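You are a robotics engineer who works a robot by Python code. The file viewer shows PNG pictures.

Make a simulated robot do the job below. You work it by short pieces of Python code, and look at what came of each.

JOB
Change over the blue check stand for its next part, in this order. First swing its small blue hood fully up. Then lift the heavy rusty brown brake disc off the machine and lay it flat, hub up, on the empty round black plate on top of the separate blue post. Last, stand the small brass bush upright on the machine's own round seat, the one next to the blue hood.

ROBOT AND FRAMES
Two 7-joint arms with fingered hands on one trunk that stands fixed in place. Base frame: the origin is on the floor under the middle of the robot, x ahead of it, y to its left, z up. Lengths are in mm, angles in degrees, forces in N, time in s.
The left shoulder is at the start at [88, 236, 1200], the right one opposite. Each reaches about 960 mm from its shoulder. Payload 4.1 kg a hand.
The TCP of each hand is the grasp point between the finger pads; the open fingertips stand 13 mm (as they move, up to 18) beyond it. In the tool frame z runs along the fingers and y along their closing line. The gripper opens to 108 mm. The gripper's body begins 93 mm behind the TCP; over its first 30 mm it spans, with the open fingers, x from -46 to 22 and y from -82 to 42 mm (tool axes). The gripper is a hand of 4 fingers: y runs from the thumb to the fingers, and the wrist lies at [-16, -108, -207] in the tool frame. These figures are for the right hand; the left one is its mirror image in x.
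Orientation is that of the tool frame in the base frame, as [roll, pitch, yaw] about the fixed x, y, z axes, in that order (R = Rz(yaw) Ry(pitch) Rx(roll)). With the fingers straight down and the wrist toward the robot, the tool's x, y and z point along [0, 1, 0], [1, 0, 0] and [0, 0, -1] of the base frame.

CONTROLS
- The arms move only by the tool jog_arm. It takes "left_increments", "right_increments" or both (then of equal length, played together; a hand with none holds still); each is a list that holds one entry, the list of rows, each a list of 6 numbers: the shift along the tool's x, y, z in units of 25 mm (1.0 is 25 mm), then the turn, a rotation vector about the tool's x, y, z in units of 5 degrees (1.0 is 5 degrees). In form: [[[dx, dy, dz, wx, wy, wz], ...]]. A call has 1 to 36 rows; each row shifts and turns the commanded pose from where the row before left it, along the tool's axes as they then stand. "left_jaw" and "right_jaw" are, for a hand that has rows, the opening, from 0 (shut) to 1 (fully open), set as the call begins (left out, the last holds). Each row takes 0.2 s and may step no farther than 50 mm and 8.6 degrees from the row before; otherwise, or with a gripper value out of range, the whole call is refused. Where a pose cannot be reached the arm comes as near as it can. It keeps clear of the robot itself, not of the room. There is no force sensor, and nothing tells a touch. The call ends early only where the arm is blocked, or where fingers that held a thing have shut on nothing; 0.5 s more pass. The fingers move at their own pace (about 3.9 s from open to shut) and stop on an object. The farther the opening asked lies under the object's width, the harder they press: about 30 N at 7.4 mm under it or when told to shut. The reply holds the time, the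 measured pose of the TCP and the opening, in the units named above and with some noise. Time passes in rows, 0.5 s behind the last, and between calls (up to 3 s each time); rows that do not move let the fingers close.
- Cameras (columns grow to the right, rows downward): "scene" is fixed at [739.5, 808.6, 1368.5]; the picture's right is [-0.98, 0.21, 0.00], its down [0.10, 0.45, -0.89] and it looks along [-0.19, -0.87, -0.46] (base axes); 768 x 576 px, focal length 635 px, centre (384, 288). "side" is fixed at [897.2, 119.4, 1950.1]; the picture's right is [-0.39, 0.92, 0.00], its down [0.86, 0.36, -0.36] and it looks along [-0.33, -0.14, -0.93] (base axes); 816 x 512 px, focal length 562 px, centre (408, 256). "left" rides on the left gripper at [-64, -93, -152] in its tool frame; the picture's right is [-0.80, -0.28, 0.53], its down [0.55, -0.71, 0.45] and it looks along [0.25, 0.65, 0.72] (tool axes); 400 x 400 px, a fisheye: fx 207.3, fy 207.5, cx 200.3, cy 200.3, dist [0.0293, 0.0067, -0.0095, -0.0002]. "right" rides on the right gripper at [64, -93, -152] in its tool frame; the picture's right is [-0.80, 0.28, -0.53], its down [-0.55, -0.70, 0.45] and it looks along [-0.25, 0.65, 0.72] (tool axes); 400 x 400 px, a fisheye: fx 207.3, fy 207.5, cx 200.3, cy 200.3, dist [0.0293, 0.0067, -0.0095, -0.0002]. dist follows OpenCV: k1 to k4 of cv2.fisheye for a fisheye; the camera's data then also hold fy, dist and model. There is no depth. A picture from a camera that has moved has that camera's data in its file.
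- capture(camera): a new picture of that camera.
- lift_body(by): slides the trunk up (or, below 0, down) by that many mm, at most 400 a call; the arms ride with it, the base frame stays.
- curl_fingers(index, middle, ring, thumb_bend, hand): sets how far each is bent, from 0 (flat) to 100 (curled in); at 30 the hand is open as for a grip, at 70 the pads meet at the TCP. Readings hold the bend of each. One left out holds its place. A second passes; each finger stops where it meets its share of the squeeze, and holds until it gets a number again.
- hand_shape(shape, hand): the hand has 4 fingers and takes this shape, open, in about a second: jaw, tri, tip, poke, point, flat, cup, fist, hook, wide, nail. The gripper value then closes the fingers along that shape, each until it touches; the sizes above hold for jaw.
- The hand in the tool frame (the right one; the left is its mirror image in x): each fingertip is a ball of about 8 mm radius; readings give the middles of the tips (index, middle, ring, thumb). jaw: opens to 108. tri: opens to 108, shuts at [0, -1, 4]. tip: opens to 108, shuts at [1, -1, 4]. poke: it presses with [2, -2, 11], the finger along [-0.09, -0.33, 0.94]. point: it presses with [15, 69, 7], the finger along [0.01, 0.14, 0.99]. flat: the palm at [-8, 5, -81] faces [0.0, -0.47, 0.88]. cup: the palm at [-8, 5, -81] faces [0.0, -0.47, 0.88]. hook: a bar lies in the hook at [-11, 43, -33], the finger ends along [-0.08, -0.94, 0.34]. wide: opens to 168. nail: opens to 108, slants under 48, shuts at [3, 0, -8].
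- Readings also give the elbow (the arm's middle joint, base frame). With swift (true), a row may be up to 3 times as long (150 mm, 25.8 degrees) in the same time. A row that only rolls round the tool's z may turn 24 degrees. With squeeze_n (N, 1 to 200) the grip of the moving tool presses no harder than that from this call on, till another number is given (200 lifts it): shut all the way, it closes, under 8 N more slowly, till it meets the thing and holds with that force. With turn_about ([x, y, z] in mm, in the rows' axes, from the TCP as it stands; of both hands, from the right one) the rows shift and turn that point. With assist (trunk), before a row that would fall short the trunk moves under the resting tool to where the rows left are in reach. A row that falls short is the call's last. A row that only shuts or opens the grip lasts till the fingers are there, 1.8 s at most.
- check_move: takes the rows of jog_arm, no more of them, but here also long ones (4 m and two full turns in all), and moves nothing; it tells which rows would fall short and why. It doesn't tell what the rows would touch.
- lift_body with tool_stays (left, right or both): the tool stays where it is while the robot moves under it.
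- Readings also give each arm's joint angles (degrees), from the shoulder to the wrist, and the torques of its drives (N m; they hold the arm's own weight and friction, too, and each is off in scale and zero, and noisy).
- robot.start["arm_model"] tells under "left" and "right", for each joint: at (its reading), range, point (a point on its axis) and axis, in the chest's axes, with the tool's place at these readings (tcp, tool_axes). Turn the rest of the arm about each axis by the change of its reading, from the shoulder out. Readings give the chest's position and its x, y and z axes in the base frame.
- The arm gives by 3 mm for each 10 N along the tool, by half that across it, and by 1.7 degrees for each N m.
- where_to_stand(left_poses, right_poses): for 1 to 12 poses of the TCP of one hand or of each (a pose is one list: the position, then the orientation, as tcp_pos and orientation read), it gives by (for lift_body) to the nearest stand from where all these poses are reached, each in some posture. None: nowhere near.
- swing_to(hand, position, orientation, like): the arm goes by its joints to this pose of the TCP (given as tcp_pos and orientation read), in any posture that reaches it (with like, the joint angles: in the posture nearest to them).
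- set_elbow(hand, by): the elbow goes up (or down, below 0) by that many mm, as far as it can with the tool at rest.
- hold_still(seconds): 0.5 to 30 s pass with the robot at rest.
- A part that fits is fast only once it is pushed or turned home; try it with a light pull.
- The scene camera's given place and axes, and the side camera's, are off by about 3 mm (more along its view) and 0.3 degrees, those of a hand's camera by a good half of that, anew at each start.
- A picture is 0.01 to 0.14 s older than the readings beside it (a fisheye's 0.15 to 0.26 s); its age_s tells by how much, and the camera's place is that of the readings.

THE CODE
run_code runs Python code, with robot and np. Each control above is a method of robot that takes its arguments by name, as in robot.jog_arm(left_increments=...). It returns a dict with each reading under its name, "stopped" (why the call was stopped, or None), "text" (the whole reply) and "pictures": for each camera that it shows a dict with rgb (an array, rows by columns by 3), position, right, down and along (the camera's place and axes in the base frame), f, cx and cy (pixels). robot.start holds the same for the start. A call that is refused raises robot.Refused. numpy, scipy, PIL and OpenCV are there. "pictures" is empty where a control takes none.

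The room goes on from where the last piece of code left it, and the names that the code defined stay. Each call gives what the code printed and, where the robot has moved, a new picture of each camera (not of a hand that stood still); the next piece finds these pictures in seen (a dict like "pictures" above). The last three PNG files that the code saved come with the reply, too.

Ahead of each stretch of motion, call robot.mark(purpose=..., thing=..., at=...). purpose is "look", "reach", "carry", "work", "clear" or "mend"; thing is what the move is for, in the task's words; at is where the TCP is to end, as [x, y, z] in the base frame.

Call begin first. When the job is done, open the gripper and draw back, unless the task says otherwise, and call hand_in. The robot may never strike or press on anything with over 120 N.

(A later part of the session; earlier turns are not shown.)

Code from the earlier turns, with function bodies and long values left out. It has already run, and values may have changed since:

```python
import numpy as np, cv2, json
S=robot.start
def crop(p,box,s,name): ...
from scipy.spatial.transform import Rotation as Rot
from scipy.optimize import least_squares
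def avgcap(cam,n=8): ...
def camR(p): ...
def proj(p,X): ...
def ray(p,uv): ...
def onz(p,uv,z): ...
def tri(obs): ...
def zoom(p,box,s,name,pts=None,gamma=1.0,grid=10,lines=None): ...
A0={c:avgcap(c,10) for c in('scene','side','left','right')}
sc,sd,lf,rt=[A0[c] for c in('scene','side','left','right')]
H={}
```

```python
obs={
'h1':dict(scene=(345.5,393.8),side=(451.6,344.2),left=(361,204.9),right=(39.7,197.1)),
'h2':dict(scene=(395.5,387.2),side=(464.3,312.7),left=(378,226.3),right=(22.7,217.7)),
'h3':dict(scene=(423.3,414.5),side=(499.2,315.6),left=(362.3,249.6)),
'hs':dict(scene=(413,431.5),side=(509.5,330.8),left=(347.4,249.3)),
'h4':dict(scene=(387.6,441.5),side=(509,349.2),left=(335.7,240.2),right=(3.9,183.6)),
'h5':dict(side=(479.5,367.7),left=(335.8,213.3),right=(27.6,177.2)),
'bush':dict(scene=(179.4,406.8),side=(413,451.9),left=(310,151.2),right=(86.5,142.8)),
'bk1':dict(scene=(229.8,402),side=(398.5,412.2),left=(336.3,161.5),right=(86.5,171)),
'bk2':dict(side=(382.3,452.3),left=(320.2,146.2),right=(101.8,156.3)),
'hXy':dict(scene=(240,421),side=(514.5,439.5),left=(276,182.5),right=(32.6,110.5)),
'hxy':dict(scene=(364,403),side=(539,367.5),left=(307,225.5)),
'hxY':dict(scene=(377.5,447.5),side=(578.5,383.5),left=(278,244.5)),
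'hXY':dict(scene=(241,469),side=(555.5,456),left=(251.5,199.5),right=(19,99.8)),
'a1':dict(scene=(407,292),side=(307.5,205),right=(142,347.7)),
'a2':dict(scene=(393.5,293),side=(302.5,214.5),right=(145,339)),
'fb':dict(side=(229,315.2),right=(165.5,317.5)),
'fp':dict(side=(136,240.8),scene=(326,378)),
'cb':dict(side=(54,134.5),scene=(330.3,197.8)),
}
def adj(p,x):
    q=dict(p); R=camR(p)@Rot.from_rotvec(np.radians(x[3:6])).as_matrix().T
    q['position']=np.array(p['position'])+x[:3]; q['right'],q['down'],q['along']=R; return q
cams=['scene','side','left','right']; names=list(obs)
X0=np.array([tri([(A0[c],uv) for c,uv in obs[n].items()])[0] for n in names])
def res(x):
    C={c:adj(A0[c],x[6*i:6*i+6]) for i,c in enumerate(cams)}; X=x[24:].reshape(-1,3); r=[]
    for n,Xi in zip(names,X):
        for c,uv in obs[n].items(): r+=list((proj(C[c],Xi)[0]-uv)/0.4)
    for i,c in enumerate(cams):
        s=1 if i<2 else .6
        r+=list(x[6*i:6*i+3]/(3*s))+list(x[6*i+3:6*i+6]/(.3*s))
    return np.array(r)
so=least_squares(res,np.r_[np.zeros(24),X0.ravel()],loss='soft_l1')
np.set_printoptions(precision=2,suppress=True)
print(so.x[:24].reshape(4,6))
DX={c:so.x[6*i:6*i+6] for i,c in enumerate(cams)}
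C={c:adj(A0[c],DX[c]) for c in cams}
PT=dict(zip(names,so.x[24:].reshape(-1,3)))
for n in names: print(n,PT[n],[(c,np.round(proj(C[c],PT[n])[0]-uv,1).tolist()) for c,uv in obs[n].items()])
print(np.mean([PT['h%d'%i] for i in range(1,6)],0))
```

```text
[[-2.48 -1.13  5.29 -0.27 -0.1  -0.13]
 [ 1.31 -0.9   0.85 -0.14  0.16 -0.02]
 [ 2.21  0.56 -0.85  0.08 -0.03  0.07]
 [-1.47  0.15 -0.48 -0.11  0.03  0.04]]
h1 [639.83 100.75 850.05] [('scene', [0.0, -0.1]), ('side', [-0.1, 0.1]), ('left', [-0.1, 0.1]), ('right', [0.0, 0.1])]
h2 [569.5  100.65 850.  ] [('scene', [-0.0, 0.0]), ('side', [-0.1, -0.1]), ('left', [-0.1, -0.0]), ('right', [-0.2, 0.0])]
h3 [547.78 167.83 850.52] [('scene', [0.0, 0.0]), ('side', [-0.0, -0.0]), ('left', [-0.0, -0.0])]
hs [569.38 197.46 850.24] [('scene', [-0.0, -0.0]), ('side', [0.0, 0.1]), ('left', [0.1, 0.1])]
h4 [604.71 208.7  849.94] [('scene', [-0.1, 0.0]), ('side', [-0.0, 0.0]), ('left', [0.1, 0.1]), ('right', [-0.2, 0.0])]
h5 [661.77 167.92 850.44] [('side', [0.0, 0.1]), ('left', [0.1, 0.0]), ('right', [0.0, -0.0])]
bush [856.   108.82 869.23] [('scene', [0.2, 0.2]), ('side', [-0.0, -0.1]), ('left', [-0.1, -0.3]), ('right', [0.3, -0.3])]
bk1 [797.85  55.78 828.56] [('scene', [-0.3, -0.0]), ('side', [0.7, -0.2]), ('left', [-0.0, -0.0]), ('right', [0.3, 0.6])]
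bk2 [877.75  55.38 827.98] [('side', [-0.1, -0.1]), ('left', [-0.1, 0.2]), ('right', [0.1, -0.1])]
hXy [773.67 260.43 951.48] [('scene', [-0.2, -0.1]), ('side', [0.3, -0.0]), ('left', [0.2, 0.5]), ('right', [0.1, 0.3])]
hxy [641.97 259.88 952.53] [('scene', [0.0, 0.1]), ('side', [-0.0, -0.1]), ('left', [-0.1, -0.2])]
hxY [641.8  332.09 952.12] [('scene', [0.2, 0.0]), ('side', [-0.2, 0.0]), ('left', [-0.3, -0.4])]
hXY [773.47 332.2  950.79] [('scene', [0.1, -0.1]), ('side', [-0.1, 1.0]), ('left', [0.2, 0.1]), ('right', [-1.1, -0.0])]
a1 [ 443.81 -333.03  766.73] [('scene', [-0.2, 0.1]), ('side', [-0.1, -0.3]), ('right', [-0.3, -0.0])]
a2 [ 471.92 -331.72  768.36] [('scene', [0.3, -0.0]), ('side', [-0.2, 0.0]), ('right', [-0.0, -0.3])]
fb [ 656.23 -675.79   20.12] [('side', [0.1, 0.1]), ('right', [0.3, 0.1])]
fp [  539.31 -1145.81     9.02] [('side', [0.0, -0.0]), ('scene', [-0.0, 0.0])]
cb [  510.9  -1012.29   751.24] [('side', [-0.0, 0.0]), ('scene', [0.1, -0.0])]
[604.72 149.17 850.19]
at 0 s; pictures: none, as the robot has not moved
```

```python
sc,sd,lf,rt=[C[c] for c in cams]
def circ(c,r,n=60):
    t=np.linspace(0,2*np.pi,n); return np.c_[c[0]+r*np.cos(t),c[1]+r*np.sin(t),np.full(n,c[2])]
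def fitc(ob,x0,fix=None):
    def f(x):
        r=[]
        for p,uv in ob:
            P=proj(p,circ(x[:3],x[3],1500)); r.append(np.min(np.linalg.norm(P-uv,axis=1))*np.sign(np.linalg.norm(onz(p,uv,x[2])[:2]-x[:2])-x[3]))
        if fix: r+=[(x[i]-v)*10 for i,v in fix.items()]
        return r
    s=least_squares(f,x0,diff_step=1e-3); return s.x,np.round(s.fun,1)
fx={0:604.7,1:149.2}
print('bore',fitc([(sd,(460,337)),(sd,(501.3,339)),(sd,(480.5,317.6)),(sd,(481,358.4)),(sc,(409.2,413)),(sc,(378,393.6)),(sc,(378,432.6))],[604.7,149.2,850,40]))
print('hub',fitc([(sd,(437.2,337)),(sd,(524,339)),(sd,(480.5,296.2)),(sd,(481,382)),(sc,(444.2,415)),(sc,(378,374.8)),(sc,(378,459))],[604.7,149.2,850,85]))
print('hubfoot',fitc([(sd,(434,340)),(sd,(481,386.5)),(sc,(444.2,450)),(sc,(378,494))],[604.7,149.2,800,85],fx))
print('rim',fitc([(sd,(407.2,345)),(sd,(547.7,351)),(sd,(477,277.6)),(sd,(481,417.2)),(sc,(487.5,460)),(sc,(378,534.6)),(sc,(460,409)),(sc,(300,409)),(lf,(353,186.5)),(lf,(352,290)),(lf,(300.5,238)),(rt,(71.5,208)),(rt,(21,260))],[604.7,149.2,800,145]))
print('rim bottom',onz(sc,(378,541),780),onz(sc,(378,541),790))
print('plate',fitc([(sd,(183.6,212)),(sd,(230,169)),(sd,(222,243)),(sd,(265.3,205)),(sc,(317.8,272)),(sc,(401.2,272)),(sc,(360,253.8)),(sc,(360,289.7)),(rt,(198,317.6)),(rt,(222.3,344)),(rt,(195,373)),(rt,(171.7,346))],[570,-540,770,95]))
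print('plate bottom',onz(sc,(360,300.5),740),onz(sc,(360,300.5),730))
print('bush',fitc([(sd,(401.2,452)),(sd,(425,452)),(sd,(413,439.5)),(sd,(413,464.5)),(sc,(162.6,410)),(sc,(196.3,405)),(sc,(182,397.6)),(sc,(176,418))],[856,109,869,22]))
print('bush bottom',onz(sc,(179,441.7),828.3))
```

```text
bore (array([604.63, 149.24, 849.54,  41.13]), array([ 0. , -0.1,  0. ,  0.2,  0.1, -0.1, -0.1]))
hub (array([604.61, 149.2 , 848.15,  86.98]), array([-0.3, -0.3, -0.1,  0. ,  0.1,  0.3,  0.2]))
hubfoot (array([604.7 , 149.2 , 794.05,  89.29]), array([ 0.7, -0.9,  0.1,  0.1, -0. , -0. ]))
rim (array([604.2 , 149.26, 788.23, 146.87]), array([-0.1, -0.2,  0.4,  0.3, -0.1, -0.1,  0.3, -0.7,  0.1, -0.4,  0.5,
        0.4,  0.1]))
rim bottom [635.   294.65 780.  ] [636.72 303.29 790.  ]
plate (array([ 509.45, -529.78,  731.73,   98.68]), array([-0.1,  0.4,  0.3, -0.3, -0.4,  0.1, -0. ,  0.1,  0.2,  0.3, -0.4,
        0.1]))
plate bottom [ 537.31 -366.76  740.  ] [ 534.16 -385.29  730.  ]
bush (array([856.09, 109.11, 868.56,  21.19]), array([ 0.3,  0.3,  0.2,  0.1, -0.3, -0.3,  0. ,  0. ]))
bush bottom [861.35 126.92 828.3 ]
at 0 s; pictures: none, as the robot has not moved
```

```python
def onp(p,uv,ax,v):
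    o,d=ray(p,uv); return o+d*(v-o[ax])/d[ax]
for uv in [(241,470),(377.5,449),(352,501),(271,514),(283,505),(272.5,506),(293,503),(286,547),(265.5,541),(307.5,538),(286,555)]:
    print(uv,onp(sc,uv,1,332),onp(sc,uv,1,325),onp(sc,uv,1,300))
print('right cam')
for uv in [(32.6,110.5),(28,131),(6.5,148.5),(17,141),(24,136),(19,160),(27,160)]:
    print(uv,onp(rt,uv,1,260),onp(rt,uv,1,275))
print('side')
for uv in [(528,386),(513,427),(510,435),(530,455),(541,452),(505,437),(523,466),(490,451),(502,413)]:
    print(uv,onp(sd,uv,1,260),[onz(sd,uv,z) for z in(880,800,700)])
print('cable',tri([(sc,(366,472)),(sd,(575,394))]),tri([(sc,(303,570)),(sd,(564,432))]))
print(tri([(sc,(208,546)),(sd,(551,483.5)),(lf,(248.5,205.5))]))
print(tri([(sd,(564.5,435)),(lf,(273.7,261.5))]))
print(tri([(sd,(577,372)),(lf,(294.5,288))]))
zoom(sd,(490,400,580,480),11,'a.png',gamma=0.5)
zoom(sc,(250,480,340,576),10,'b.png',gamma=0.5)
zoom(rt,(0,95,60,175),12,'c.png',gamma=0.5)
```

```text
(241, 470) [773.67 332.   949.32] [774.21 325.   943.07] [776.14 300.   920.75]
(377.5, 449) [642.03 332.   950.24] [640.64 325.   944.  ] [635.64 300.   921.73]
(352, 501) [669.05 332.   887.04] [668.05 325.   879.87] [664.48 300.   854.28]
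(271, 514) [750.75 332.   887.27] [750.95 325.   880.11] [751.67 300.   854.53]
(283, 505) [738.19 332.   896.67] [738.21 325.   889.65] [738.27 300.   864.56]
(272.5, 506) [748.43 332.   897.58] [748.6  325.   890.57] [749.2  300.   865.53]
(293, 503) [728.27 332.   897.2 ] [728.14 325.   890.18] [727.69 300.   865.12]
(286, 547) [739.46 332.   838.03] [739.49 325.   830.14] [739.62 300.   801.97]
(265.5, 541) [759.23 332.   851.54] [759.56 325.   843.85] [760.72 300.   816.39]
(307.5, 538) [716.79 332.   845.63] [716.5  325.   837.85] [715.43 300.   810.08]
(286, 555) [740.29 332.   826.45] [740.34 325.   818.39] [740.51 300.   789.61]
right cam
(32.6, 110.5) [772.88 260.   953.15] [784.72 275.   936.66]
(28, 131) [752.27 260.   889.91] [763.29 275.   870.93]
(6.5, 148.5) [669.53 260.   889.89] [677.29 275.   870.91]
(17, 141) [708.68 260.   885.12] [717.99 275.   865.94]
(24, 136) [735.74 260.   882.72] [746.11 275.   863.46]
(19, 160) [703.01 260.   804.02] [712.09 275.   781.64]
(27, 160) [733.99 260.   771.7 ] [744.29 275.   748.05]
side
(528, 386) [667.95 260.   895.48] [array([664.57, 262.08, 880.  ]), array([647.09, 272.8 , 800.  ]), array([625.25, 286.21, 700.  ])]
(513, 427) [745.91 260.   883.33] [array([745.44, 260.44, 880.  ]), array([734.  , 271.04, 800.  ]), array([719.71, 284.3 , 700.  ])]
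(510, 435) [760.8  260.   880.08] [array([760.79, 260.01, 880.  ]), array([750.5 , 270.58, 800.  ]), array([737.64, 283.79, 700.  ])]
(530, 455) [ 807.68  260.   1135.7 ] [array([779.19, 304.38, 880.  ]), array([770.28, 318.26, 800.  ]), array([759.13, 335.62, 700.  ])]
(541, 452) [ 806.32  260.   1202.48] [array([766.6 , 320.96, 880.  ]), array([756.75, 336.09, 800.  ]), array([744.43, 354.99, 700.  ])]
(505, 437) [760.61 260.   822.61] [array([767.62, 252.8 , 880.  ]), array([757.84, 262.84, 800.  ]), array([745.62, 275.38, 700.  ])]
(523, 466) [ 822.51  260.   1110.4 ] [array([801.68, 298.79, 880.  ]), array([794.45, 312.25, 800.  ]), array([785.4 , 329.09, 700.  ])]
(490, 451) [780.94 260.   660.95] [array([800.9 , 235.97, 880.  ]), array([793.61, 244.75, 800.  ]), array([784.5 , 255.72, 700.  ])]
(502, 413) [691.34 260.   634.94] [array([729.92, 233.65, 880.  ]), array([717.32, 242.25, 800.  ]), array([701.58, 253.  , 700.  ])]
cable (array([655.22, 337.22, 927.76]), [[-0.3, 0.1], [0.1, -0.2]]) (array([717.45, 359.3 , 834.9 ]), [[7.3, -2.9], [-0.8, 4.1]])
(array([810.75, 352.97, 880.95]), [[1.2, -0.3], [-0.4, 0.4], [-0.2, 0.0]])
(array([691.25, 388.37, 696.23]), [[-1.2, -0.7], [-0.8, 0.2]])
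(array([570.99, 361.35, 763.48]), [[-0.7, -0.5], [-0.6, 0.1]])
at 0 s; pictures: a.png, b.png, c.png
```

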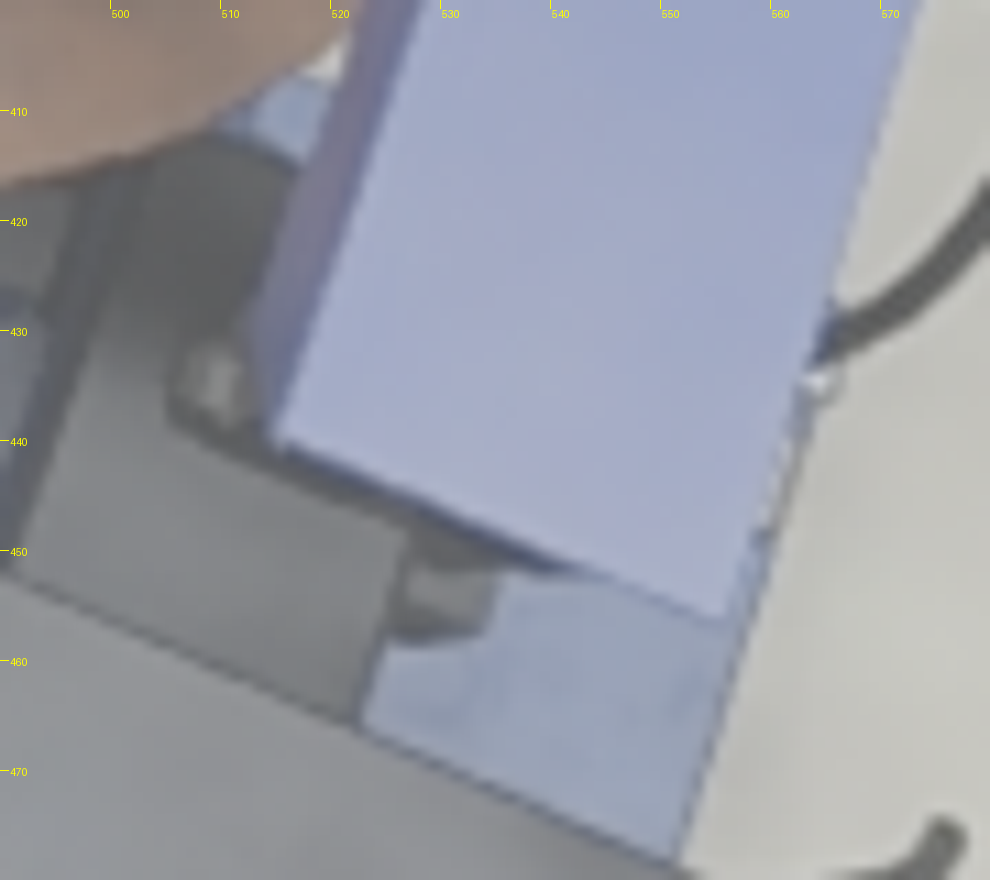

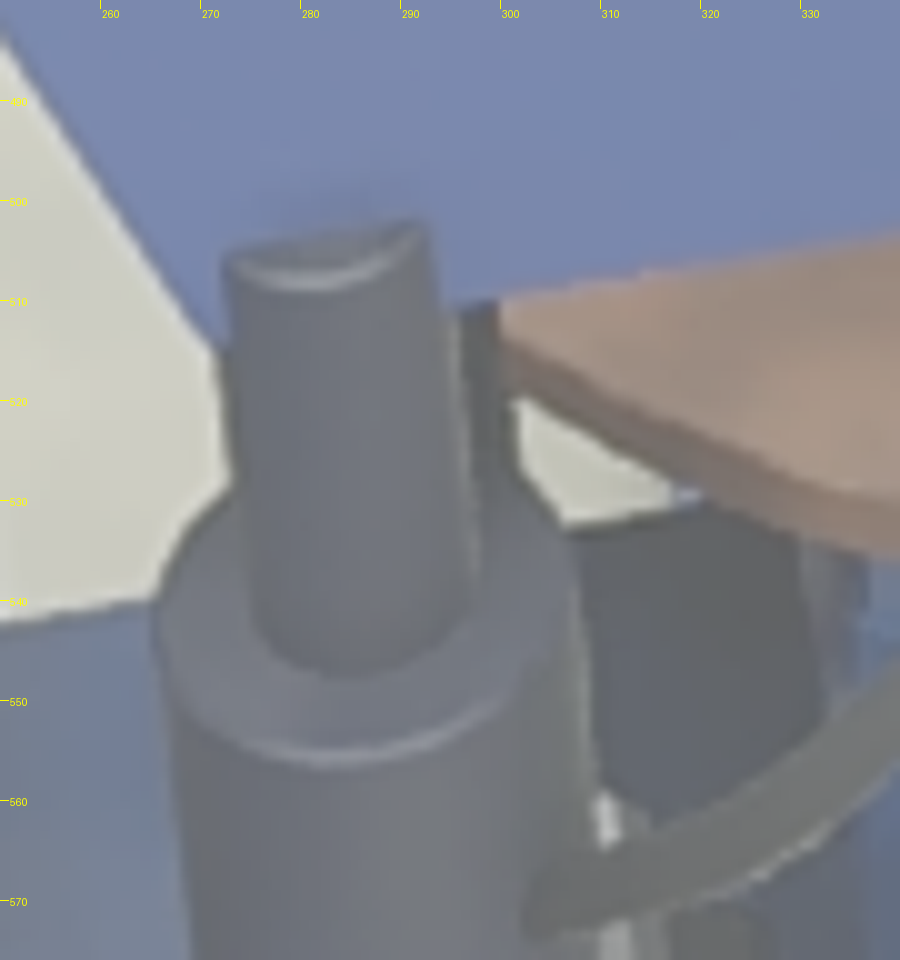

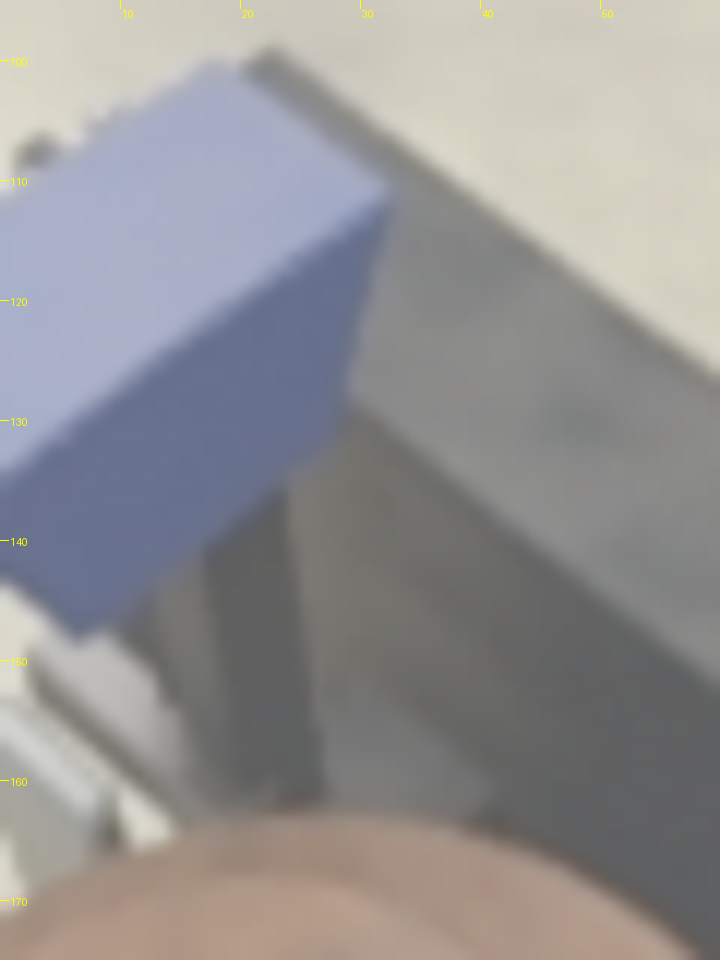

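```python
# floor inside the bore
for z in (770,778,790,800,810):
    q=onz(sc,(385,417),z); print(z,q,np.hypot(q[0]-604.7,q[1]-149.2))
# beam edges: lines in side/scene/right -> for candidates of z
for z in (660,675,690,705,720):
    print('z',z)
    print(' side near edge',onz(sd,(268,223.5),z)[:2],onz(sd,(370,283),z)[:2],onz(sd,(416,309.5),z)[:2],' far edge',onz(sd,(252,237.5),z)[:2],onz(sd,(370,306),z)[:2],onz(sd,(407,328),z)[:2])
    print(' scene near',onz(sc,(372.5,306),z)[:2],onz(sc,(380.5,374),z)[:2],' far',onz(sc,(351,306),z)[:2],onz(sc,(355,376),z)[:2])
    print(' right near',onz(rt,(93,290),z)[:2],onz(rt,(158,335),z)[:2],' far',onz(rt,(119,290),z)[:2],onz(rt,(170,325),z)[:2])
print('block',tri([(sc,(419.5,316.5)),(sd,(346.8,220.5)),(rt,(107,332.5))]),tri([(sc,(405.5,318)),(sd,(343.6,230.5)),(rt,(111,323))]))
print('link',tri([(sc,(370.5,293.5)),(sd,(263,220))]),tri([(sc,(380,291.5)),(sd,(268,211))]))
print('gray box',[onz(lf,uv,763) for uv in [(287,274),(294.5,288),(306,263),(314,276)]],onz(sc,(427,533),763),onz(sc,(395,541),763),onz(sc,(442,576),763),onz(sc,(403,576),763))
zoom(sc,(350,0,620,240),4,'a.png',gamma=0.8)
zoom(sc,(305,240,445,385),7,'b.png',gamma=0.6)
zoom(sd,(640,120,816,400),4,'c.png',gamma=0.8)
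```

```text
770 [576.33  62.82 770.  ] 90.91841543321777
778 [578.46  72.69 778.  ] 80.88722609198189
790 [581.65  87.49 790.  ] 65.8761096147921
800 [584.32  99.82 800.  ] 53.42251080763678
810 [586.98 112.15 810.  ] 41.068660577716614
z 660
 side near edge [ 489.07 -441.39] [ 532.61 -138.79] [550.34 -10.63]  far edge [ 538.74 -459.92] [ 585.25 -114.85] [600.1  -12.68]
 scene near [ 488.29 -481.55] [ 527.43 -204.66]  far [ 537.68 -492.47] [ 577.42 -208.69]
 right near [ 541.89 -147.78] [ 500.83 -408.15]  far [ 584.7  -222.86] [ 550.41 -436.98]
z 675
 side near edge [ 493.83 -434.88] [ 536.86 -135.8 ] [554.39  -9.13]  far edge [ 542.92 -453.2 ] [ 588.88 -112.14] [603.57 -11.16]
 scene near [ 493.52 -454.47] [ 531.83 -183.39]  far [ 541.86 -465.15] [ 580.77 -187.33]
 right near [ 540.44 -147.19] [ 500.25 -402.06]  far [ 582.34 -220.68] [ 548.78 -430.28]
z 690
 side near edge [ 498.59 -428.38] [ 541.12 -132.81] [558.43  -7.63]  far edge [ 547.1  -446.48] [ 592.52 -109.43] [607.03  -9.63]
 scene near [ 498.75 -427.38] [ 536.24 -162.12]  far [ 546.05 -437.83] [ 584.12 -165.98]
 right near [ 538.99 -146.6 ] [ 499.66 -395.97]  far [ 579.99 -218.5 ] [ 547.15 -423.58]
z 705
 side near edge [ 503.34 -421.87] [ 545.37 -129.82] [562.48  -6.13]  far edge [ 551.28 -439.76] [ 596.16 -106.72] [610.5   -8.11]
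 scene near [ 503.97 -400.29] [ 540.64 -140.85]  far [ 550.24 -410.51] [ 587.48 -144.62]
 right near [ 537.54 -146.01] [ 499.08 -389.88]  far [ 577.63 -216.33] [ 545.51 -416.89]
z 720
 side near edge [ 508.1  -415.36] [ 549.62 -126.83] [566.53  -4.63]  far edge [ 555.46 -433.04] [ 599.8  -104.01] [613.97  -6.59]
 scene near [ 509.2 -373.2] [ 545.05 -119.58]  far [ 554.43 -383.19] [ 590.83 -123.27]
 right near [ 536.09 -145.41] [ 498.49 -383.79]  far [ 575.28 -214.15] [ 543.88 -410.19]
block (array([ 444.51, -228.94,  766.06]), [[-0.1, -0.1], [0.6, 0.3], [0.5, 0.3]]) (array([ 472.69, -225.89,  768.31]), [[0.2, -0.3], [-0.3, 0.6], [-0.3, 0.2]])
link (array([ 503.36, -431.04,  719.93]), [[-0.5, 0.2], [0.2, -0.4]]) (array([ 480.39, -429.46,  723.84]), [[0.2, -0.1], [-0.1, 0.2]])
gray box [array([617.02, 360.46, 763.  ]), array([570.55, 359.74, 763.  ]), array([616.3 , 298.26, 763.  ]), array([572.15, 296.78, 763.  ])] [571.87 280.88 763.  ] [612.31 284.29 763.  ] [571.79 342.88 763.  ] [614.53 333.55 763.  ]
at 0 s; pictures: a.png, b.png, c.png
```

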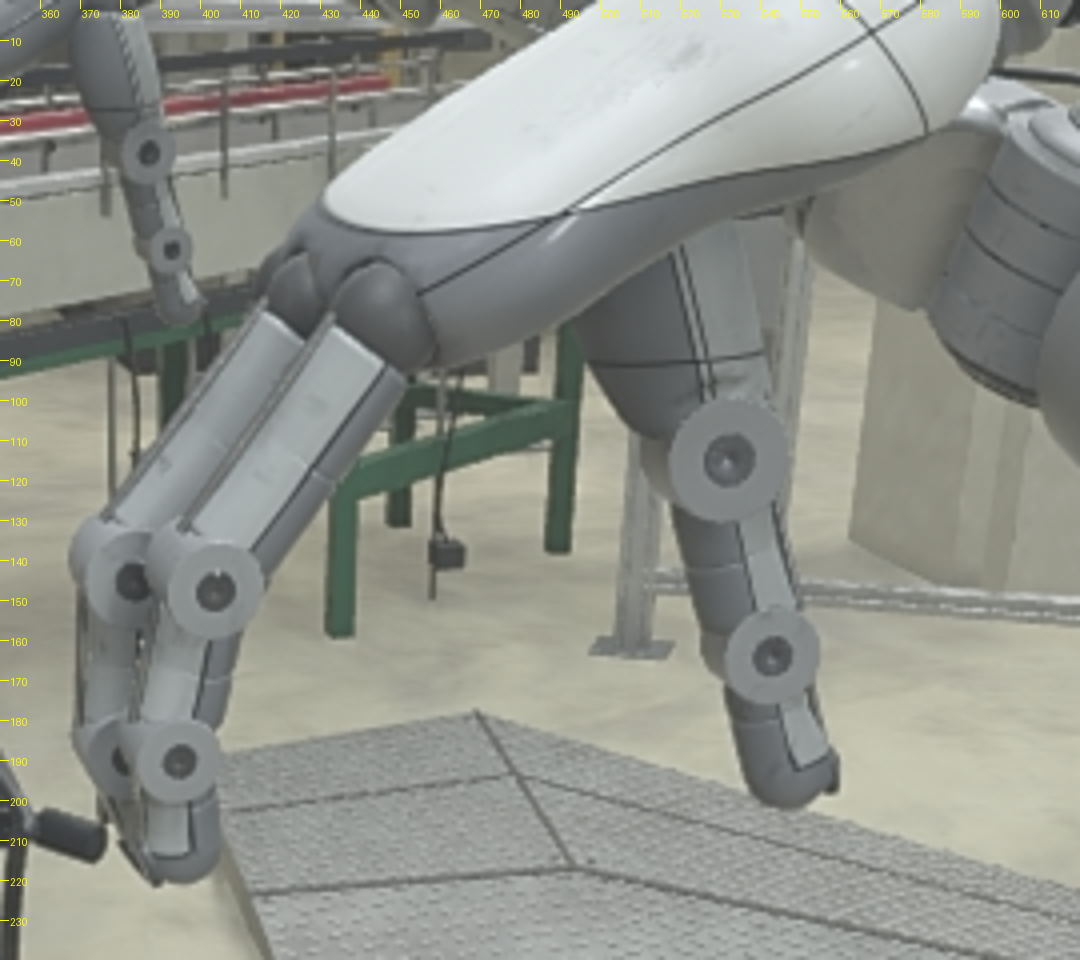

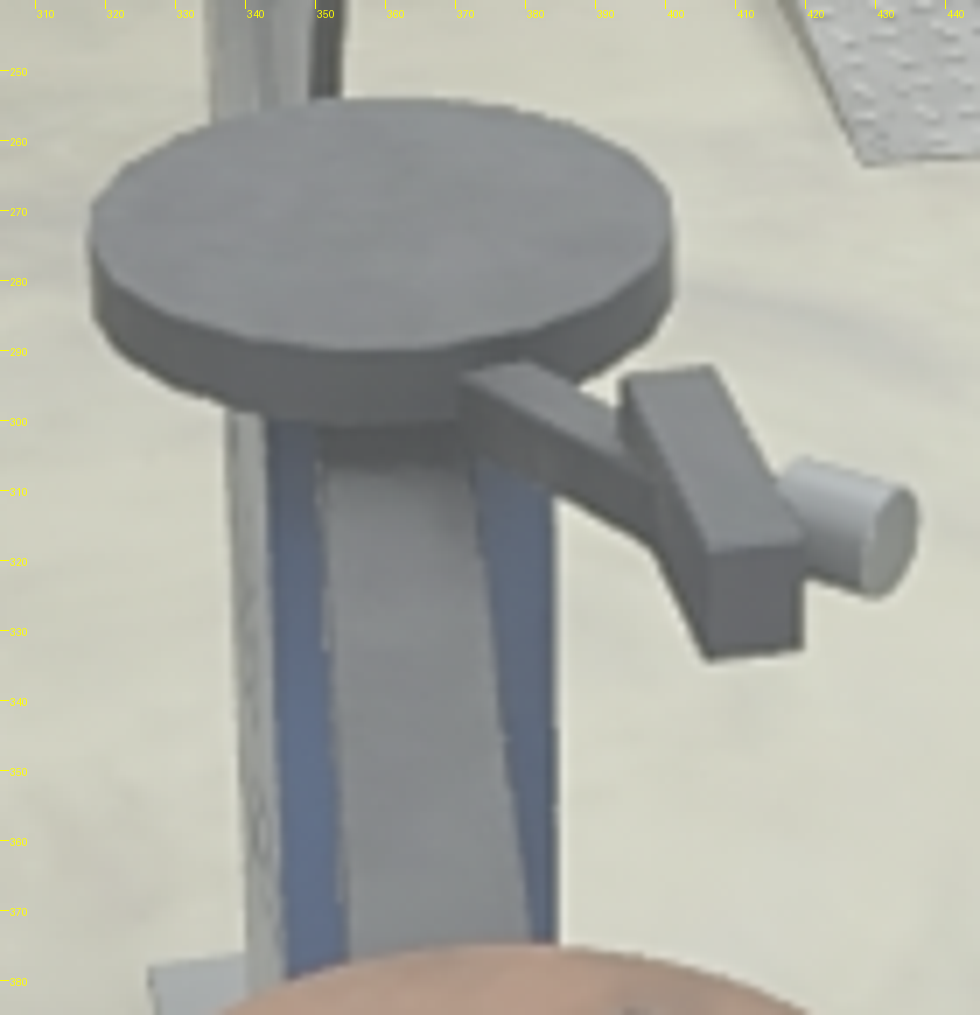

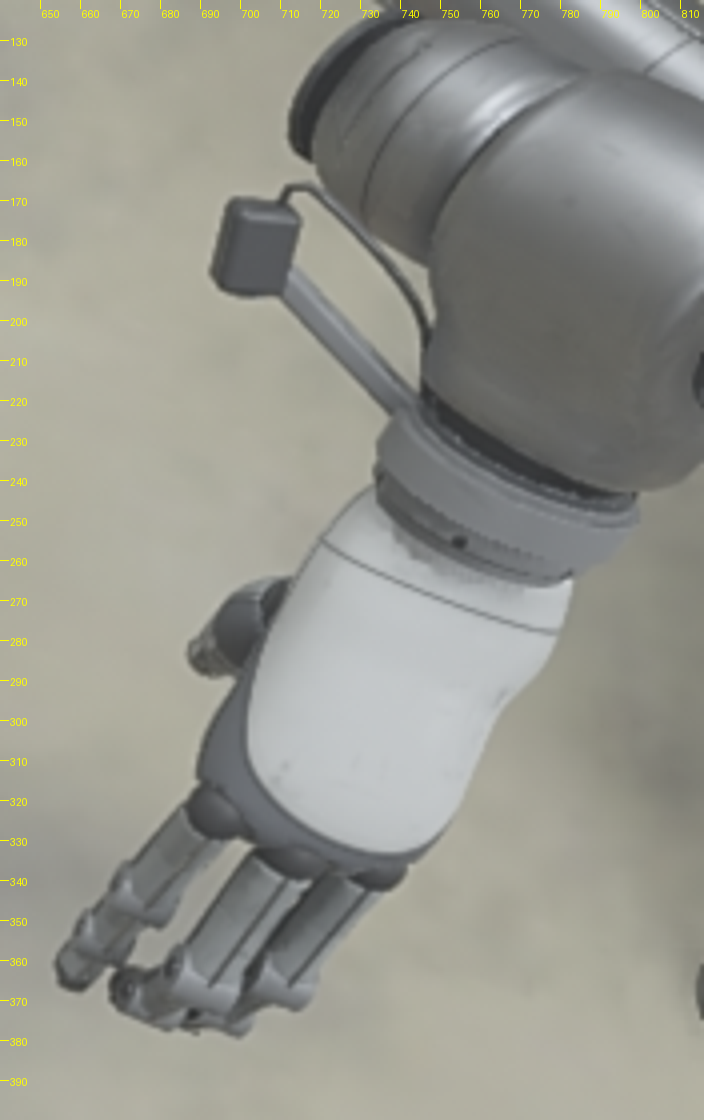

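```python
def RPY(o): return Rot.from_euler('xyz',o,degrees=True).as_matrix()
def toRPY(R): return Rot.from_matrix(R).as_euler('xyz',degrees=True)
Rl=RPY(S['left_orientation']); pl=np.array(S['left_tcp_pos'])
for n,uv,y in [('MCP',(446,79),374.5+38),('PIP',(404,147.5),374.5+42),('DIP',(395,190),374.5+39),('tip',(396,211),374.5+29),('mPIP',(384,145),374.5+22),('tMCP',(532.5,115),374.5+12),('tIP',(543,163.5),374.5+14),('ttip',(546,190),374.5+7)]:
    print(n,Rl.T@(onp(sc,uv,1,y)-pl))
AM=S['arm_model']
def fk(h,q,full=False):
    m=AM[h]; R=np.eye(3); t=np.zeros(3); pts=[];axs=[]
    for i in range(7):
        a=np.array(m['axis'][i]); a=a/np.linalg.norm(a); p=np.array(m['point'][i])
        pts.append(R@p+t); axs.append(R@a)
        th=np.radians(q[i]-m['at'][i]); K=np.array([[0,-a[2],a[1]],[a[2],0,-a[0]],[-a[1],a[0],0]])
        Ri=np.eye(3)+np.sin(th)*K+(1-np.cos(th))*K@K
        t=R@(p-Ri@p)+t; R=R@Ri
    P=R@np.array(m['tcp'])+t; T=R@np.array(m['tool_axes']).T
    return (P,T,np.array(pts),np.array(axs)) if full else (P,T)
CA=np.array(S['chest axes']).T; CP=np.array(S['chest position'])
for h in('left','right'):
    P_,T_=fk(h,S[h+'_joint angles']); print(CA@P_+CP,toRPY(CA@T_))
def ik(h,p,R,q0,cz,it=60,cen=0.02):
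    cp=np.array([CP[0],CP[1],cz]); pt=CA.T@(np.array(p)-cp); Rt=CA.T@R
    rg=np.array(AM[h]['range']); q=np.array(q0,float); mid=rg.mean(1); hw=(rg[:,1]-rg[:,0])/2
    for k in range(it):
        P,T,pts,axs=fk(h,q,True)
        e=np.r_[(pt-P)/300,Rot.from_matrix(Rt@T.T).as_rotvec()]
        J=np.vstack([np.cross(axs,P-pts).T/300,axs.T])
        Jp=J.T@np.linalg.inv(J@J.T+1e-4*np.eye(6))
        u=(q-mid)/hw; g=-cen*u**5*5*(k<it-6)
        dq=Jp@e+(np.eye(7)-Jp@J)@g
        s=np.abs(dq).max(); dq*=min(1,0.3/max(s,1e-9))
        q=np.clip(q+np.degrees(dq),rg[:,0],rg[:,1])
    P,T,pts,axs=fk(h,q,True)
    err=np.linalg.norm(pt-P)+5*np.degrees(np.linalg.norm(Rot.from_matrix(Rt@T.T).as_rotvec()))
    return q,err,np.minimum(q-rg[:,0],rg[:,1]-q).min(),pts@CA.T+cp
def Rz(a): return Rot.from_euler('z',a,degrees=True).as_matrix()
def Ry(a): return Rot.from_euler('y',a,degrees=True).as_matrix()
def Rx(a): return Rot.from_euler('x',a,degrees=True).as_matrix()
Rdown=np.array([[0,1,0],[1,0,0],[0,0,-1.]]).T
def rimR(th,tilt):  # hand outside at azimuth th, fingers under, z pitched down by tilt
    return Rz(th)@Ry(90-tilt)@Rdown
print(rimR(0,25))
DC=np.array([604.6,149.2,783.]); PC=np.array([509.5,-529.8,737.])
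def uvec(a): return np.array([np.cos(np.radians(a)),np.sin(np.radians(a)),0])
rng=np.random.default_rng(0)
def sols(h,p,R,cz,n=12):
    rg=np.array(AM[h]['range']); out=[]
    for i in range(n):
        q,e,m,pts=ik(h,p,R,rng.uniform(rg[:,0],rg[:,1]),cz,80)
        if e<1 and not any(np.abs(q-o[0]).max()<25 for o in out): out.append((q,m,pts[3],pts[5]))
    return sorted(out,key=lambda o:-o[1])
np.set_printoptions(precision=0,suppress=True,linewidth=150)
for h,c,th in[('left',DC,120),('right',DC,300),('left',PC,80),('right',PC,260)]:
    print(h,th)
    for o in sols(h,c+127*uvec(th),rimR(th,25),1000): print('  ',o)
```

```text
MCP [ 38.    31.87 -91.92]
PIP [ 42.    59.42 -51.44]
DIP [ 39.    64.52 -22.59]
tip [29.   61.42 -4.09]
mPIP [ 22.    68.19 -48.61]
tMCP [ 12.   -40.83 -61.06]
tIP [ 14.   -51.93 -26.12]
ttip [  7.   -60.28  -3.19]
[ 574.83  373.62 1222.76] [179.8    0.09  90.12]
[ 561.75 -185.57 1223.34] [179.82   0.03  90.05]
[[ 0.    0.42 -0.91]
 [ 1.    0.    0.  ]
 [ 0.   -0.91 -0.42]]
left 120
   (array([ 23.,  64., -12., 111., -95.,  83., -26.]), np.float64(31.583375213310987), array([211., 570., 859.]), array([456., 374., 969.]))
   (array([ 76.,  90., -94., 113., -70.,  40., -33.]), np.float64(30.70517743996929), array([ 229.,  585., 1088.]), array([456., 374., 969.]))
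   (array([ 109.,  -12.,  133.,  135.,  107.,   99., -162.]), np.float64(9.305332846004973), array([ 425.,   46., 1066.]), array([456., 374., 969.]))
right 300
   (array([  92.,   32., -106.,   53.,  -35.,   70.,  -97.]), np.float64(41.02631045992035), array([ 470., -294., 1045.]), array([725., -92., 969.]))
   (array([ 81.,  30., -77.,  49., -62.,  81., -89.]), np.float64(33.85359259033606), array([ 468., -302.,  981.]), array([725., -92., 969.]))
   (array([ 74.,  29., -56.,  74., 101., -87., 116.]), np.float64(28.014436873386373), array([ 461., -312.,  950.]), array([725., -92., 969.]))
   (array([ 107.,  -20.,  131.,   74.,   96.,  100., -152.]), np.float64(2.500760115998645), array([ 400.,   -3., 1036.]), array([725., -92., 969.]))
   (array([  97.,  -23.,   99.,   50.,  -57., -109.,   55.]), np.float64(0.13237326548811623), array([403., -11., 987.]), array([725., -92., 969.]))
   (array([ 115.,   13., -147.,   56., -163.,  -65.,   69.]), np.float64(0.0), array([ 446., -148., 1147.]), array([725., -91., 969.]))
left 80
   (array([ 85., -10., -72.,  38., -82.,  62., -43.]), np.float64(12.98516229637354), array([418.,  45., 944.]), array([ 540., -262.,  923.]))
   (array([ 72., -14., -53.,  63.,  64., -77., 160.]), np.float64(8.500618311515804), array([394.,  45., 875.]), array([ 540., -262.,  922.]))
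right 260
   (array([  35.,   89.,  -65.,   45.,  -41.,   85., -125.]), np.float64(30.28180577513976), array([ 177., -610., 1000.]), array([ 447., -792.,  923.]))
   (array([ 49.,  93., -71.,  64., 136., -79.,  73.]), np.float64(27.750696885138098), array([ 187., -606., 1044.]), array([ 447., -792.,  923.]))
   (array([ 21.,  86., -25.,  66., 117., -89.,  82.]), np.float64(26.36068127129009), array([ 159., -614.,  982.]), array([ 447., -792.,  923.]))
at 0 s; pictures: none, as the robot has not moved
```

```python
def rows_from(poses):
    out=[]
    for (p0,R0),(p1,R1) in zip(poses[:-1],poses[1:]):
        out.append([float(v) for v in np.r_[R0.T@(np.array(p1)-np.array(p0))/25,np.degrees(Rot.from_matrix(R0.T@R1).as_rotvec())/5]])
    return out
CMD={h:(np.array(S[h+'_tcp_pos']),Rdown.copy()) for h in('left','right')}
def gp(c,th,tilt=25,r=127,dz=0): return (np.array(c)+r*uvec(th)+[0,0,dz],rimR(th,tilt))
def trial(drop,thh=150,th0=120,th1=80,tilt=25):
    up=np.array([0,0,drop])
    Rh=rimR(thh,25); tipL=np.array([-9,61,4.])
    L=[(np.array([610,315,945])-Rh@tipL,Rh),(np.array([690,305,990])-Rh@tipL,Rh),(np.array([795,305,997])-Rh@tipL,Rh),gp(DC,th0,tilt,190,150),gp(DC,th0,tilt,170),gp(DC,th0,tilt)]
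    Rr=[CMD['right']]*3; Rr=[(p-up,R) for p,R in Rr]+[gp(DC,th0+180,tilt,190,150),gp(DC,th0+180,tilt,170),gp(DC,th0+180,tilt)]
    for s,dz in[(0,50),(.25,60),(.5,70),(.75,70),(1,50),(1,0)]:
        c=DC+(PC-DC)*s; th=th0+(th1-th0)*s
        L.append(gp(c,th,tilt,127,dz)); Rr.append(gp(c,th+180,tilt,127,dz))
    L.append(gp(PC,th1,tilt,170)); Rr.append(gp(PC,th1+180,tilt,170))
    L=[CMD['left']]+[(p+up,R) for p,R in L]; Rr=[CMD['right']]+[(p+up,R) for p,R in Rr]
    return robot.check_move(left_increments=[rows_from(L)],right_increments=[rows_from(Rr)])
r=trial(200); print(r)
```

```text
{'stopped': None, 'text': 'left hand would fall short: row 1, 2, 6, 8, 11 (row 1: joint 3, 7 at its end (1 is at the shoulder); short by 12.0 mm and 20.0 degrees; another posture of the arm reaches the last pose; with assist the robot looks for a place from which the rows are in reach)\nleft fingertips at the last pose, as now bent (base frame): [[551.0, -343.0, 881.0], [532.0, -340.0, 881.0], [515.0, -333.0, 882.0], [526.0, -389.0, 993.0]]\nright fingertips at the last pose, as now bent (base frame): [[484.0, -722.0, 881.0], [465.0, -719.0, 881.0], [447.0, -719.0, 882.0], [477.0, -670.0, 993.0]]', 'left hand would fall short': 'row 1, 2, 6, 8, 11 (row 1: joint 3, 7 at its end (1 is at the shoulder); short by 12.0 mm and 20.0 degrees; another posture of the arm reaches the last pose; with assist the robot looks for a place from which the rows are in reach)', 'left fingertips at the last pose, as now bent (base frame)': [[551.0, -343.0, 881.0], [532.0, -340.0, 881.0], [515.0, -333.0, 882.0], [526.0, -389.0, 993.0]], 'right fingertips at the last pose, as now bent (base frame)': [[484.0, -722.0, 881.0], [465.0, -719.0, 881.0], [447.0, -719.0, 882.0], [477.0, -670.0, 993.0]], 'pictures':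 {}}
at 0 s; pictures: scene, side
```

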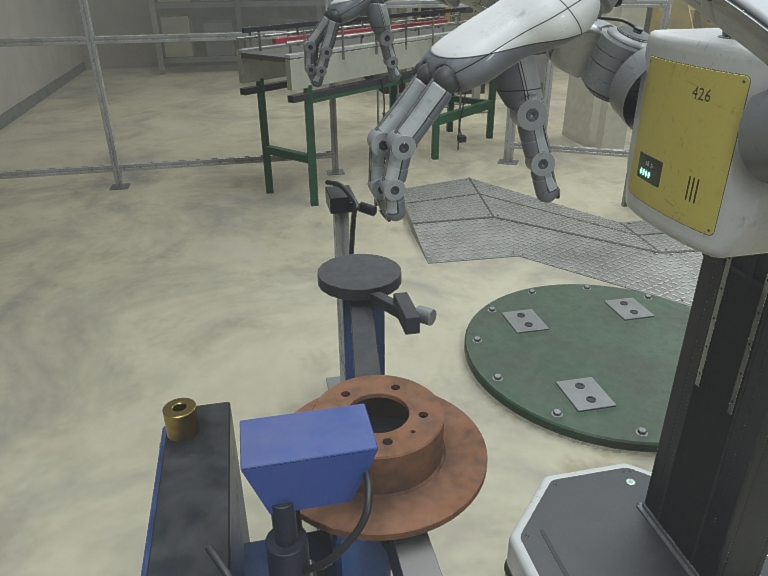

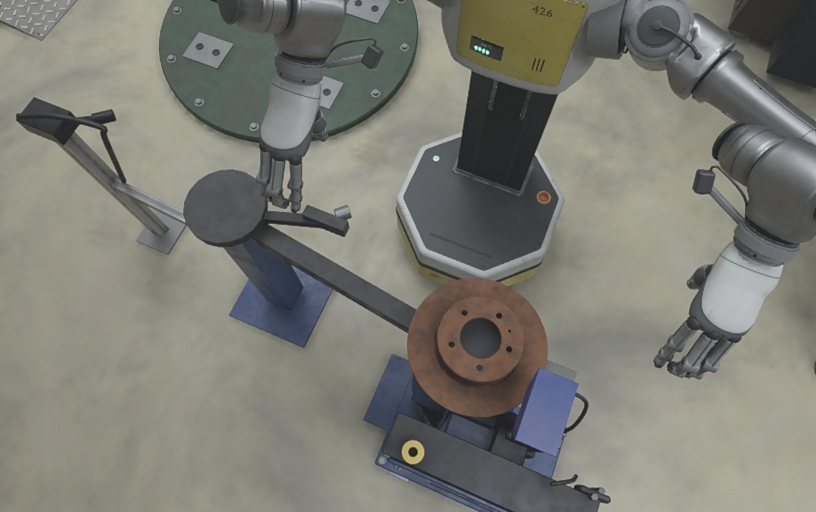

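```python
tipL=np.array([10,61,4.]); tipR=np.array([-10,61,4.])
q0=np.array(S['left_joint angles'])
for th,tilt in[(160,10),(170,5),(150,10)]:
    Rh=rimR(th,tilt); p=np.array([585,305,975])-Rh@tipL
    print(th,tilt,p)
    q,e,m,pts=ik('left',p,Rh,[50,75,-30,115,-85,50,-26],CP[2]); print(q,e,m,pts[3],pts[5])
    for s in np.linspace(0,1,11):
        P_,T_=fk('left',q0+(q-q0)*s); P_=CA@P_+CP; T_=CA@T_
        print('   ',P_,P_+T_@tipL,P_+T_@[7,-61,2])
    qq=q
    for t in [(645,296,940),(690,296,990),(790,296,997)]:
        qq,e,m,pts=ik('left',np.array(t)-Rh@tipL,Rh,qq,CP[2]); print(t,qq,round(e),round(m))
for cz in (1000,960,920):
  print('cz',cz)
  for h,off,qq in[('left',0,[50,70,-50,111,-85,60,-26]),('right',180,[81,30,-77,49,-62,81,-89])]:
    for s,dz in[(0,0),(0,50),(.25,60),(.5,70),(.75,70),(1,50),(1,0)]:
        c=DC+(PC-DC)*s; th=120-40*s
        qq,e,m,pts=ik(h,*gp(c,th+off,25,127,dz),qq,cz); print(h,s,qq,round(e),round(m),pts[3],pts[5])
def P6(pR): return [float(v) for v in np.r_[pR[0],toRPY(pR[1])]]
print(robot.where_to_stand(left_poses=[P6(gp(DC,120)),P6(gp(PC,80)),P6(gp(PC,80,dz=70))],right_poses=[P6(gp(DC,300)),P6(gp(PC,260)),P6(gp(PC,260,dz=70))])['text'])
```

```text
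160 10 [ 595.  312. 1036.]
[  37.   87.  -35.  121. -109.   51.   30.] 3.353387668806299e-13 23.288412261024988 [ 193.  606. 1202.] [ 415.  360. 1178.]
    [ 575.  374. 1223.] [ 636.  384. 1219.] [ 514.  380. 1221.]
    [ 634.  390. 1268.] [ 692.  401. 1287.] [ 578.  397. 1245.]
    [ 668.  399. 1328.] [ 717.  403. 1366.] [ 623.  412. 1289.]
    [ 675.  387. 1387.] [ 710.  378. 1437.] [ 645.  413. 1340.]
    [ 662.  350. 1425.] [ 681.  323. 1478.] [ 647.  392. 1383.]
    [ 638.  296. 1429.] [ 644.  251. 1471.] [ 636.  351. 1402.]
    [ 614.  240. 1392.] [ 610.  182. 1413.] [ 619.  301. 1388.]
    [ 597.  202. 1316.] [ 588.  141. 1310.] [ 606.  258. 1338.]
    [ 590.  197. 1216.] [ 580.  145. 1184.] [ 599.  238. 1262.]
    [ 591.  236. 1116.] [ 581.  203. 1064.] [ 600.  252. 1174.]
    [ 595.  312. 1036.] [585. 305. 975.] [ 604.  301. 1095.]
(645, 296, 940) [  43.   78.  -43.  110. -113.   50.   26.] 0 34
(690, 296, 990) [  54.   77.  -48.  102. -105.   52.   21.] 0 42
(790, 296, 997) [ 65.  67. -57.  80. -98.  50.   8.] 0 64
170 5 [ 588.  315. 1036.]
[  33.   83.  -29.  128. -125.   59.   49.] 2.506806242527267e-13 16.280669201472065 [ 198.  603. 1174.] [ 392.  333. 1162.]
    [ 575.  374. 1223.] [ 636.  384. 1219.] [ 514.  380. 1221.]
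    [ 636.  385. 1275.] [ 693.  396. 1295.] [ 580.  391. 1249.]
    [ 666.  385. 1343.] [ 711.  390. 1384.] [ 623.  397. 1299.]
    [ 663.  361. 1405.] [ 692.  353. 1459.] [ 638.  386. 1355.]
    [ 636.  312. 1441.] [ 647.  286. 1496.] [ 629.  352. 1395.]
    [ 600.  248. 1432.] [ 596.  204. 1476.] [ 607.  302. 1404.]
    [ 569.  190. 1377.] [ 555.  133. 1398.] [ 584.  249. 1373.]
    [ 553.  159. 1286.] [ 536.  100. 1280.] [ 570.  213. 1309.]
    [ 555.  171. 1182.] [ 541.  120. 1149.] [ 569.  209. 1227.]
    [ 570.  226. 1091.] [ 561.  193. 1039.] [ 580.  243. 1149.]
    [ 588.  315. 1036.] [585. 305. 975.] [ 594.  306. 1097.]
(645, 296, 940) [  39.   74.  -36.  117. -129.   58.   45.] 0 27
(690, 296, 990) [  51.   75.  -43.  109. -122.   57.   41.] 0 35
(790, 296, 997) [  64.   67.  -56.   88. -115.   50.   31.] 0 49
150 10 [ 596.  310. 1036.]
[ 34.  89. -35. 116. -96.  44.   9.] 3.1324263763069226e-13 28.220018964812212 [ 181.  609. 1204.] [ 427.  389. 1178.]
    [ 575.  374. 1223.] [ 636.  384. 1219.] [ 514.  380. 1221.]
    [ 632.  395. 1260.] [ 691.  404. 1277.] [ 575.  403. 1239.]
    [ 669.  411. 1311.] [ 720.  414. 1346.] [ 621.  426. 1275.]
    [ 683.  411. 1362.] [ 722.  401. 1409.] [ 648.  439. 1320.]
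    [ 679.  389. 1401.] [ 706.  361. 1450.] [ 657.  431. 1363.]
    [ 665.  346. 1413.] [ 679.  300. 1452.] [ 653.  402. 1389.]
    [ 647.  296. 1389.] [ 653.  237. 1408.] [ 642.  357. 1388.]
    [ 631.  253. 1328.] [ 630.  191. 1321.] [ 630.  309. 1352.]
    [ 618.  234. 1237.] [ 614.  182. 1204.] [ 620.  275. 1283.]
    [ 607.  252. 1133.] [ 600.  220. 1081.] [ 612.  268. 1192.]
    [ 596.  310. 1036.] [585. 305. 975.] [ 603.  298. 1095.]
(645, 296, 940) [ 41.  79. -42. 105. -99.  45.   5.] 0 39
(690, 296, 990) [ 51.  77. -46.  98. -93.  49.   1.] 0 46
(790, 296, 997) [ 62.  66. -53.  76. -87.  51. -12.] 0 64
cz 1000
left 0 [ 43.  85. -50. 112. -80.  56. -27.] 0 32 [ 215.  599. 1004.] [456. 374. 969.]
left 0 [ 49.  88. -50. 113. -75.  59. -27.] 0 31 [ 212.  599. 1032.] [ 456.  374. 1019.]
left 0.25 [ 66.  68. -61. 114. -85.  63. -11.] 0 30 [ 337.  529. 1007.] [ 474.  226. 1017.]
left 0.5 [ 80.  46. -70. 105. -88.  62.  -6.] 0 39 [ 438.  399. 1014.] [ 494.   72. 1016.]
left 0.75 [ 88.  22. -76.  82. -83.  59. -15.] 0 45 [ 475.  238. 1015.] [ 517.  -91. 1004.]
left 1 [ 93.  -7. -79.  41. -70.  61. -41.] 0 16 [428.  50. 992.] [ 540. -262.  973.]
left 1 [ 90.  -9. -83.  39. -69.  57. -44.] 0 14 [422.  45. 964.] [ 540. -262.  923.]
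right 0 [ 82.  30. -80.  50. -59.  80. -90.] 0 35 [ 468. -302.  989.] [725. -92. 969.]
right 0 [ 87.  32. -82.  51. -55.  82. -89.] 0 33 [ 469. -304. 1023.] [ 725.  -92. 1019.]
right 0.25 [ 79.  60. -81.  76. -56.  76. -84.] 0 39 [ 390. -475. 1036.] [ 658. -279. 1017.]
right 0.5 [ 69.  81. -77.  82. -53.  77. -91.] 0 38 [ 276. -569. 1050.] [ 588. -458. 1016.]
right 0.75 [  56.   94.  -74.   74.  -46.   80. -106.] 0 35 [ 189. -603. 1061.] [ 517. -629. 1004.]
right 1 [  43.   93.  -73.   48.  -38.   87. -124.] 0 28 [ 173. -610. 1035.] [ 447. -792.  973.]
right 1 [  37.   89.  -69.   46.  -39.   84. -126.] 0 31 [ 179. -610. 1005.] [ 447. -792.  923.]
cz 960
left 0 [ 47.  87. -48. 113. -77.  59. -27.] 0 31 [213. 599. 983.] [456. 374. 969.]
left 0 [ 53.  89. -49. 113. -72.  63. -26.] 0 31 [ 211.  598. 1010.] [ 456.  374. 1019.]
left 0.25 [ 71.  69. -60. 114. -81.  66. -11.] 0 30 [338. 528. 991.] [ 474.  226. 1017.]
left 0.5 [ 84.  47. -70. 104. -83.  63.  -6.] 0 40 [ 437.  398. 1003.] [ 494.   72. 1016.]
left 0.75 [ 92.  24. -75.  83. -79.  61. -15.] 0 47 [ 475.  238. 1004.] [ 517.  -91. 1004.]
left 1 [ 97.  -5. -78.  42. -67.  63. -40.] 0 18 [430.  51. 978.] [ 540. -262.  973.]
left 1 [ 93.  -7. -82.  41. -67.  59. -42.] 0 16 [428.  49. 952.] [ 540. -262.  923.]
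right 0 [ 85.  32. -81.  51. -56.  82. -89.] 0 33 [ 469. -304.  974.] [725. -92. 969.]
right 0 [ 90.  33. -83.  51. -52.  84. -88.] 0 31 [ 468. -304. 1009.] [ 725.  -92. 1019.]
right 0.25 [ 83.  61. -82.  76. -53.  79. -83.] 0 36 [ 388. -474. 1021.] [ 658. -279. 1017.]
right 0.5 [ 74.  82. -79.  82. -51.  80. -90.] 0 35 [ 274. -568. 1031.] [ 588. -458. 1016.]
right 0.75 [  62.   96.  -76.   74.  -46.   83. -104.] 0 32 [ 186. -601. 1038.] [ 517. -629. 1004.]
right 1 [  49.   96.  -76.   48.  -39.   90. -122.] 0 25 [ 170. -609. 1015.] [ 447. -792.  973.]
right 1 [  41.   93.  -72.   48.  -38.   86. -124.] 0 29 [ 174. -610.  990.] [ 447. -792.  923.]
cz 920
left 0 [ 51.  89. -47. 113. -73.  63. -26.] 0 31 [212. 598. 961.] [456. 374. 969.]
left 0 [ 58.  91. -49. 112. -69.  67. -26.] 0 32 [211. 596. 987.] [ 456.  374. 1019.]
left 0.25 [ 75.  71. -60. 113. -77.  68. -11.] 0 31 [337. 526. 976.] [ 474.  226. 1017.]
left 0.5 [ 88.  48. -70. 104. -78.  65.  -7.] 0 40 [435. 397. 992.] [ 494.   72. 1016.]
left 0.75 [ 96.  25. -75.  82. -75.  63. -15.] 0 48 [472. 238. 993.] [ 517.  -91. 1004.]
left 1 [101.  -4. -78.  42. -64.  65. -39.] 0 19 [430.  51. 965.] [ 540. -262.  973.]
left 1 [ 97.  -5. -82.  42. -64.  61. -40.] 0 18 [430.  51. 939.] [ 540. -262.  923.]
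right 0 [ 89.  33. -81.  51. -54.  84. -88.] 0 31 [ 469. -304.  958.] [725. -92. 969.]
right 0 [ 94.  34. -85.  50. -49.  86. -87.] 0 29 [ 466. -300.  994.] [ 725.  -92. 1019.]
right 0.25 [ 88.  62. -83.  76. -50.  81. -83.] 0 34 [ 386. -471. 1006.] [ 658. -279. 1017.]
right 0.5 [ 80.  83. -81.  82. -49.  83. -89.] 0 32 [ 272. -565. 1011.] [ 588. -458. 1016.]
right 0.75 [  68.   97.  -79.   73.  -46.   87. -103.] 0 28 [ 185. -599. 1013.] [ 517. -629. 1004.]
right 1 [  55.   97.  -79.   48.  -40.   94. -120.] 0 21 [ 169. -607.  992.] [ 447. -792.  973.]
right 1 [  47.   95.  -75.   48.  -38.   89. -122.] 0 26 [ 171. -609.  971.] [ 447. -792.  923.]
by: -200.0
at 0 s; pictures: scene, side
```

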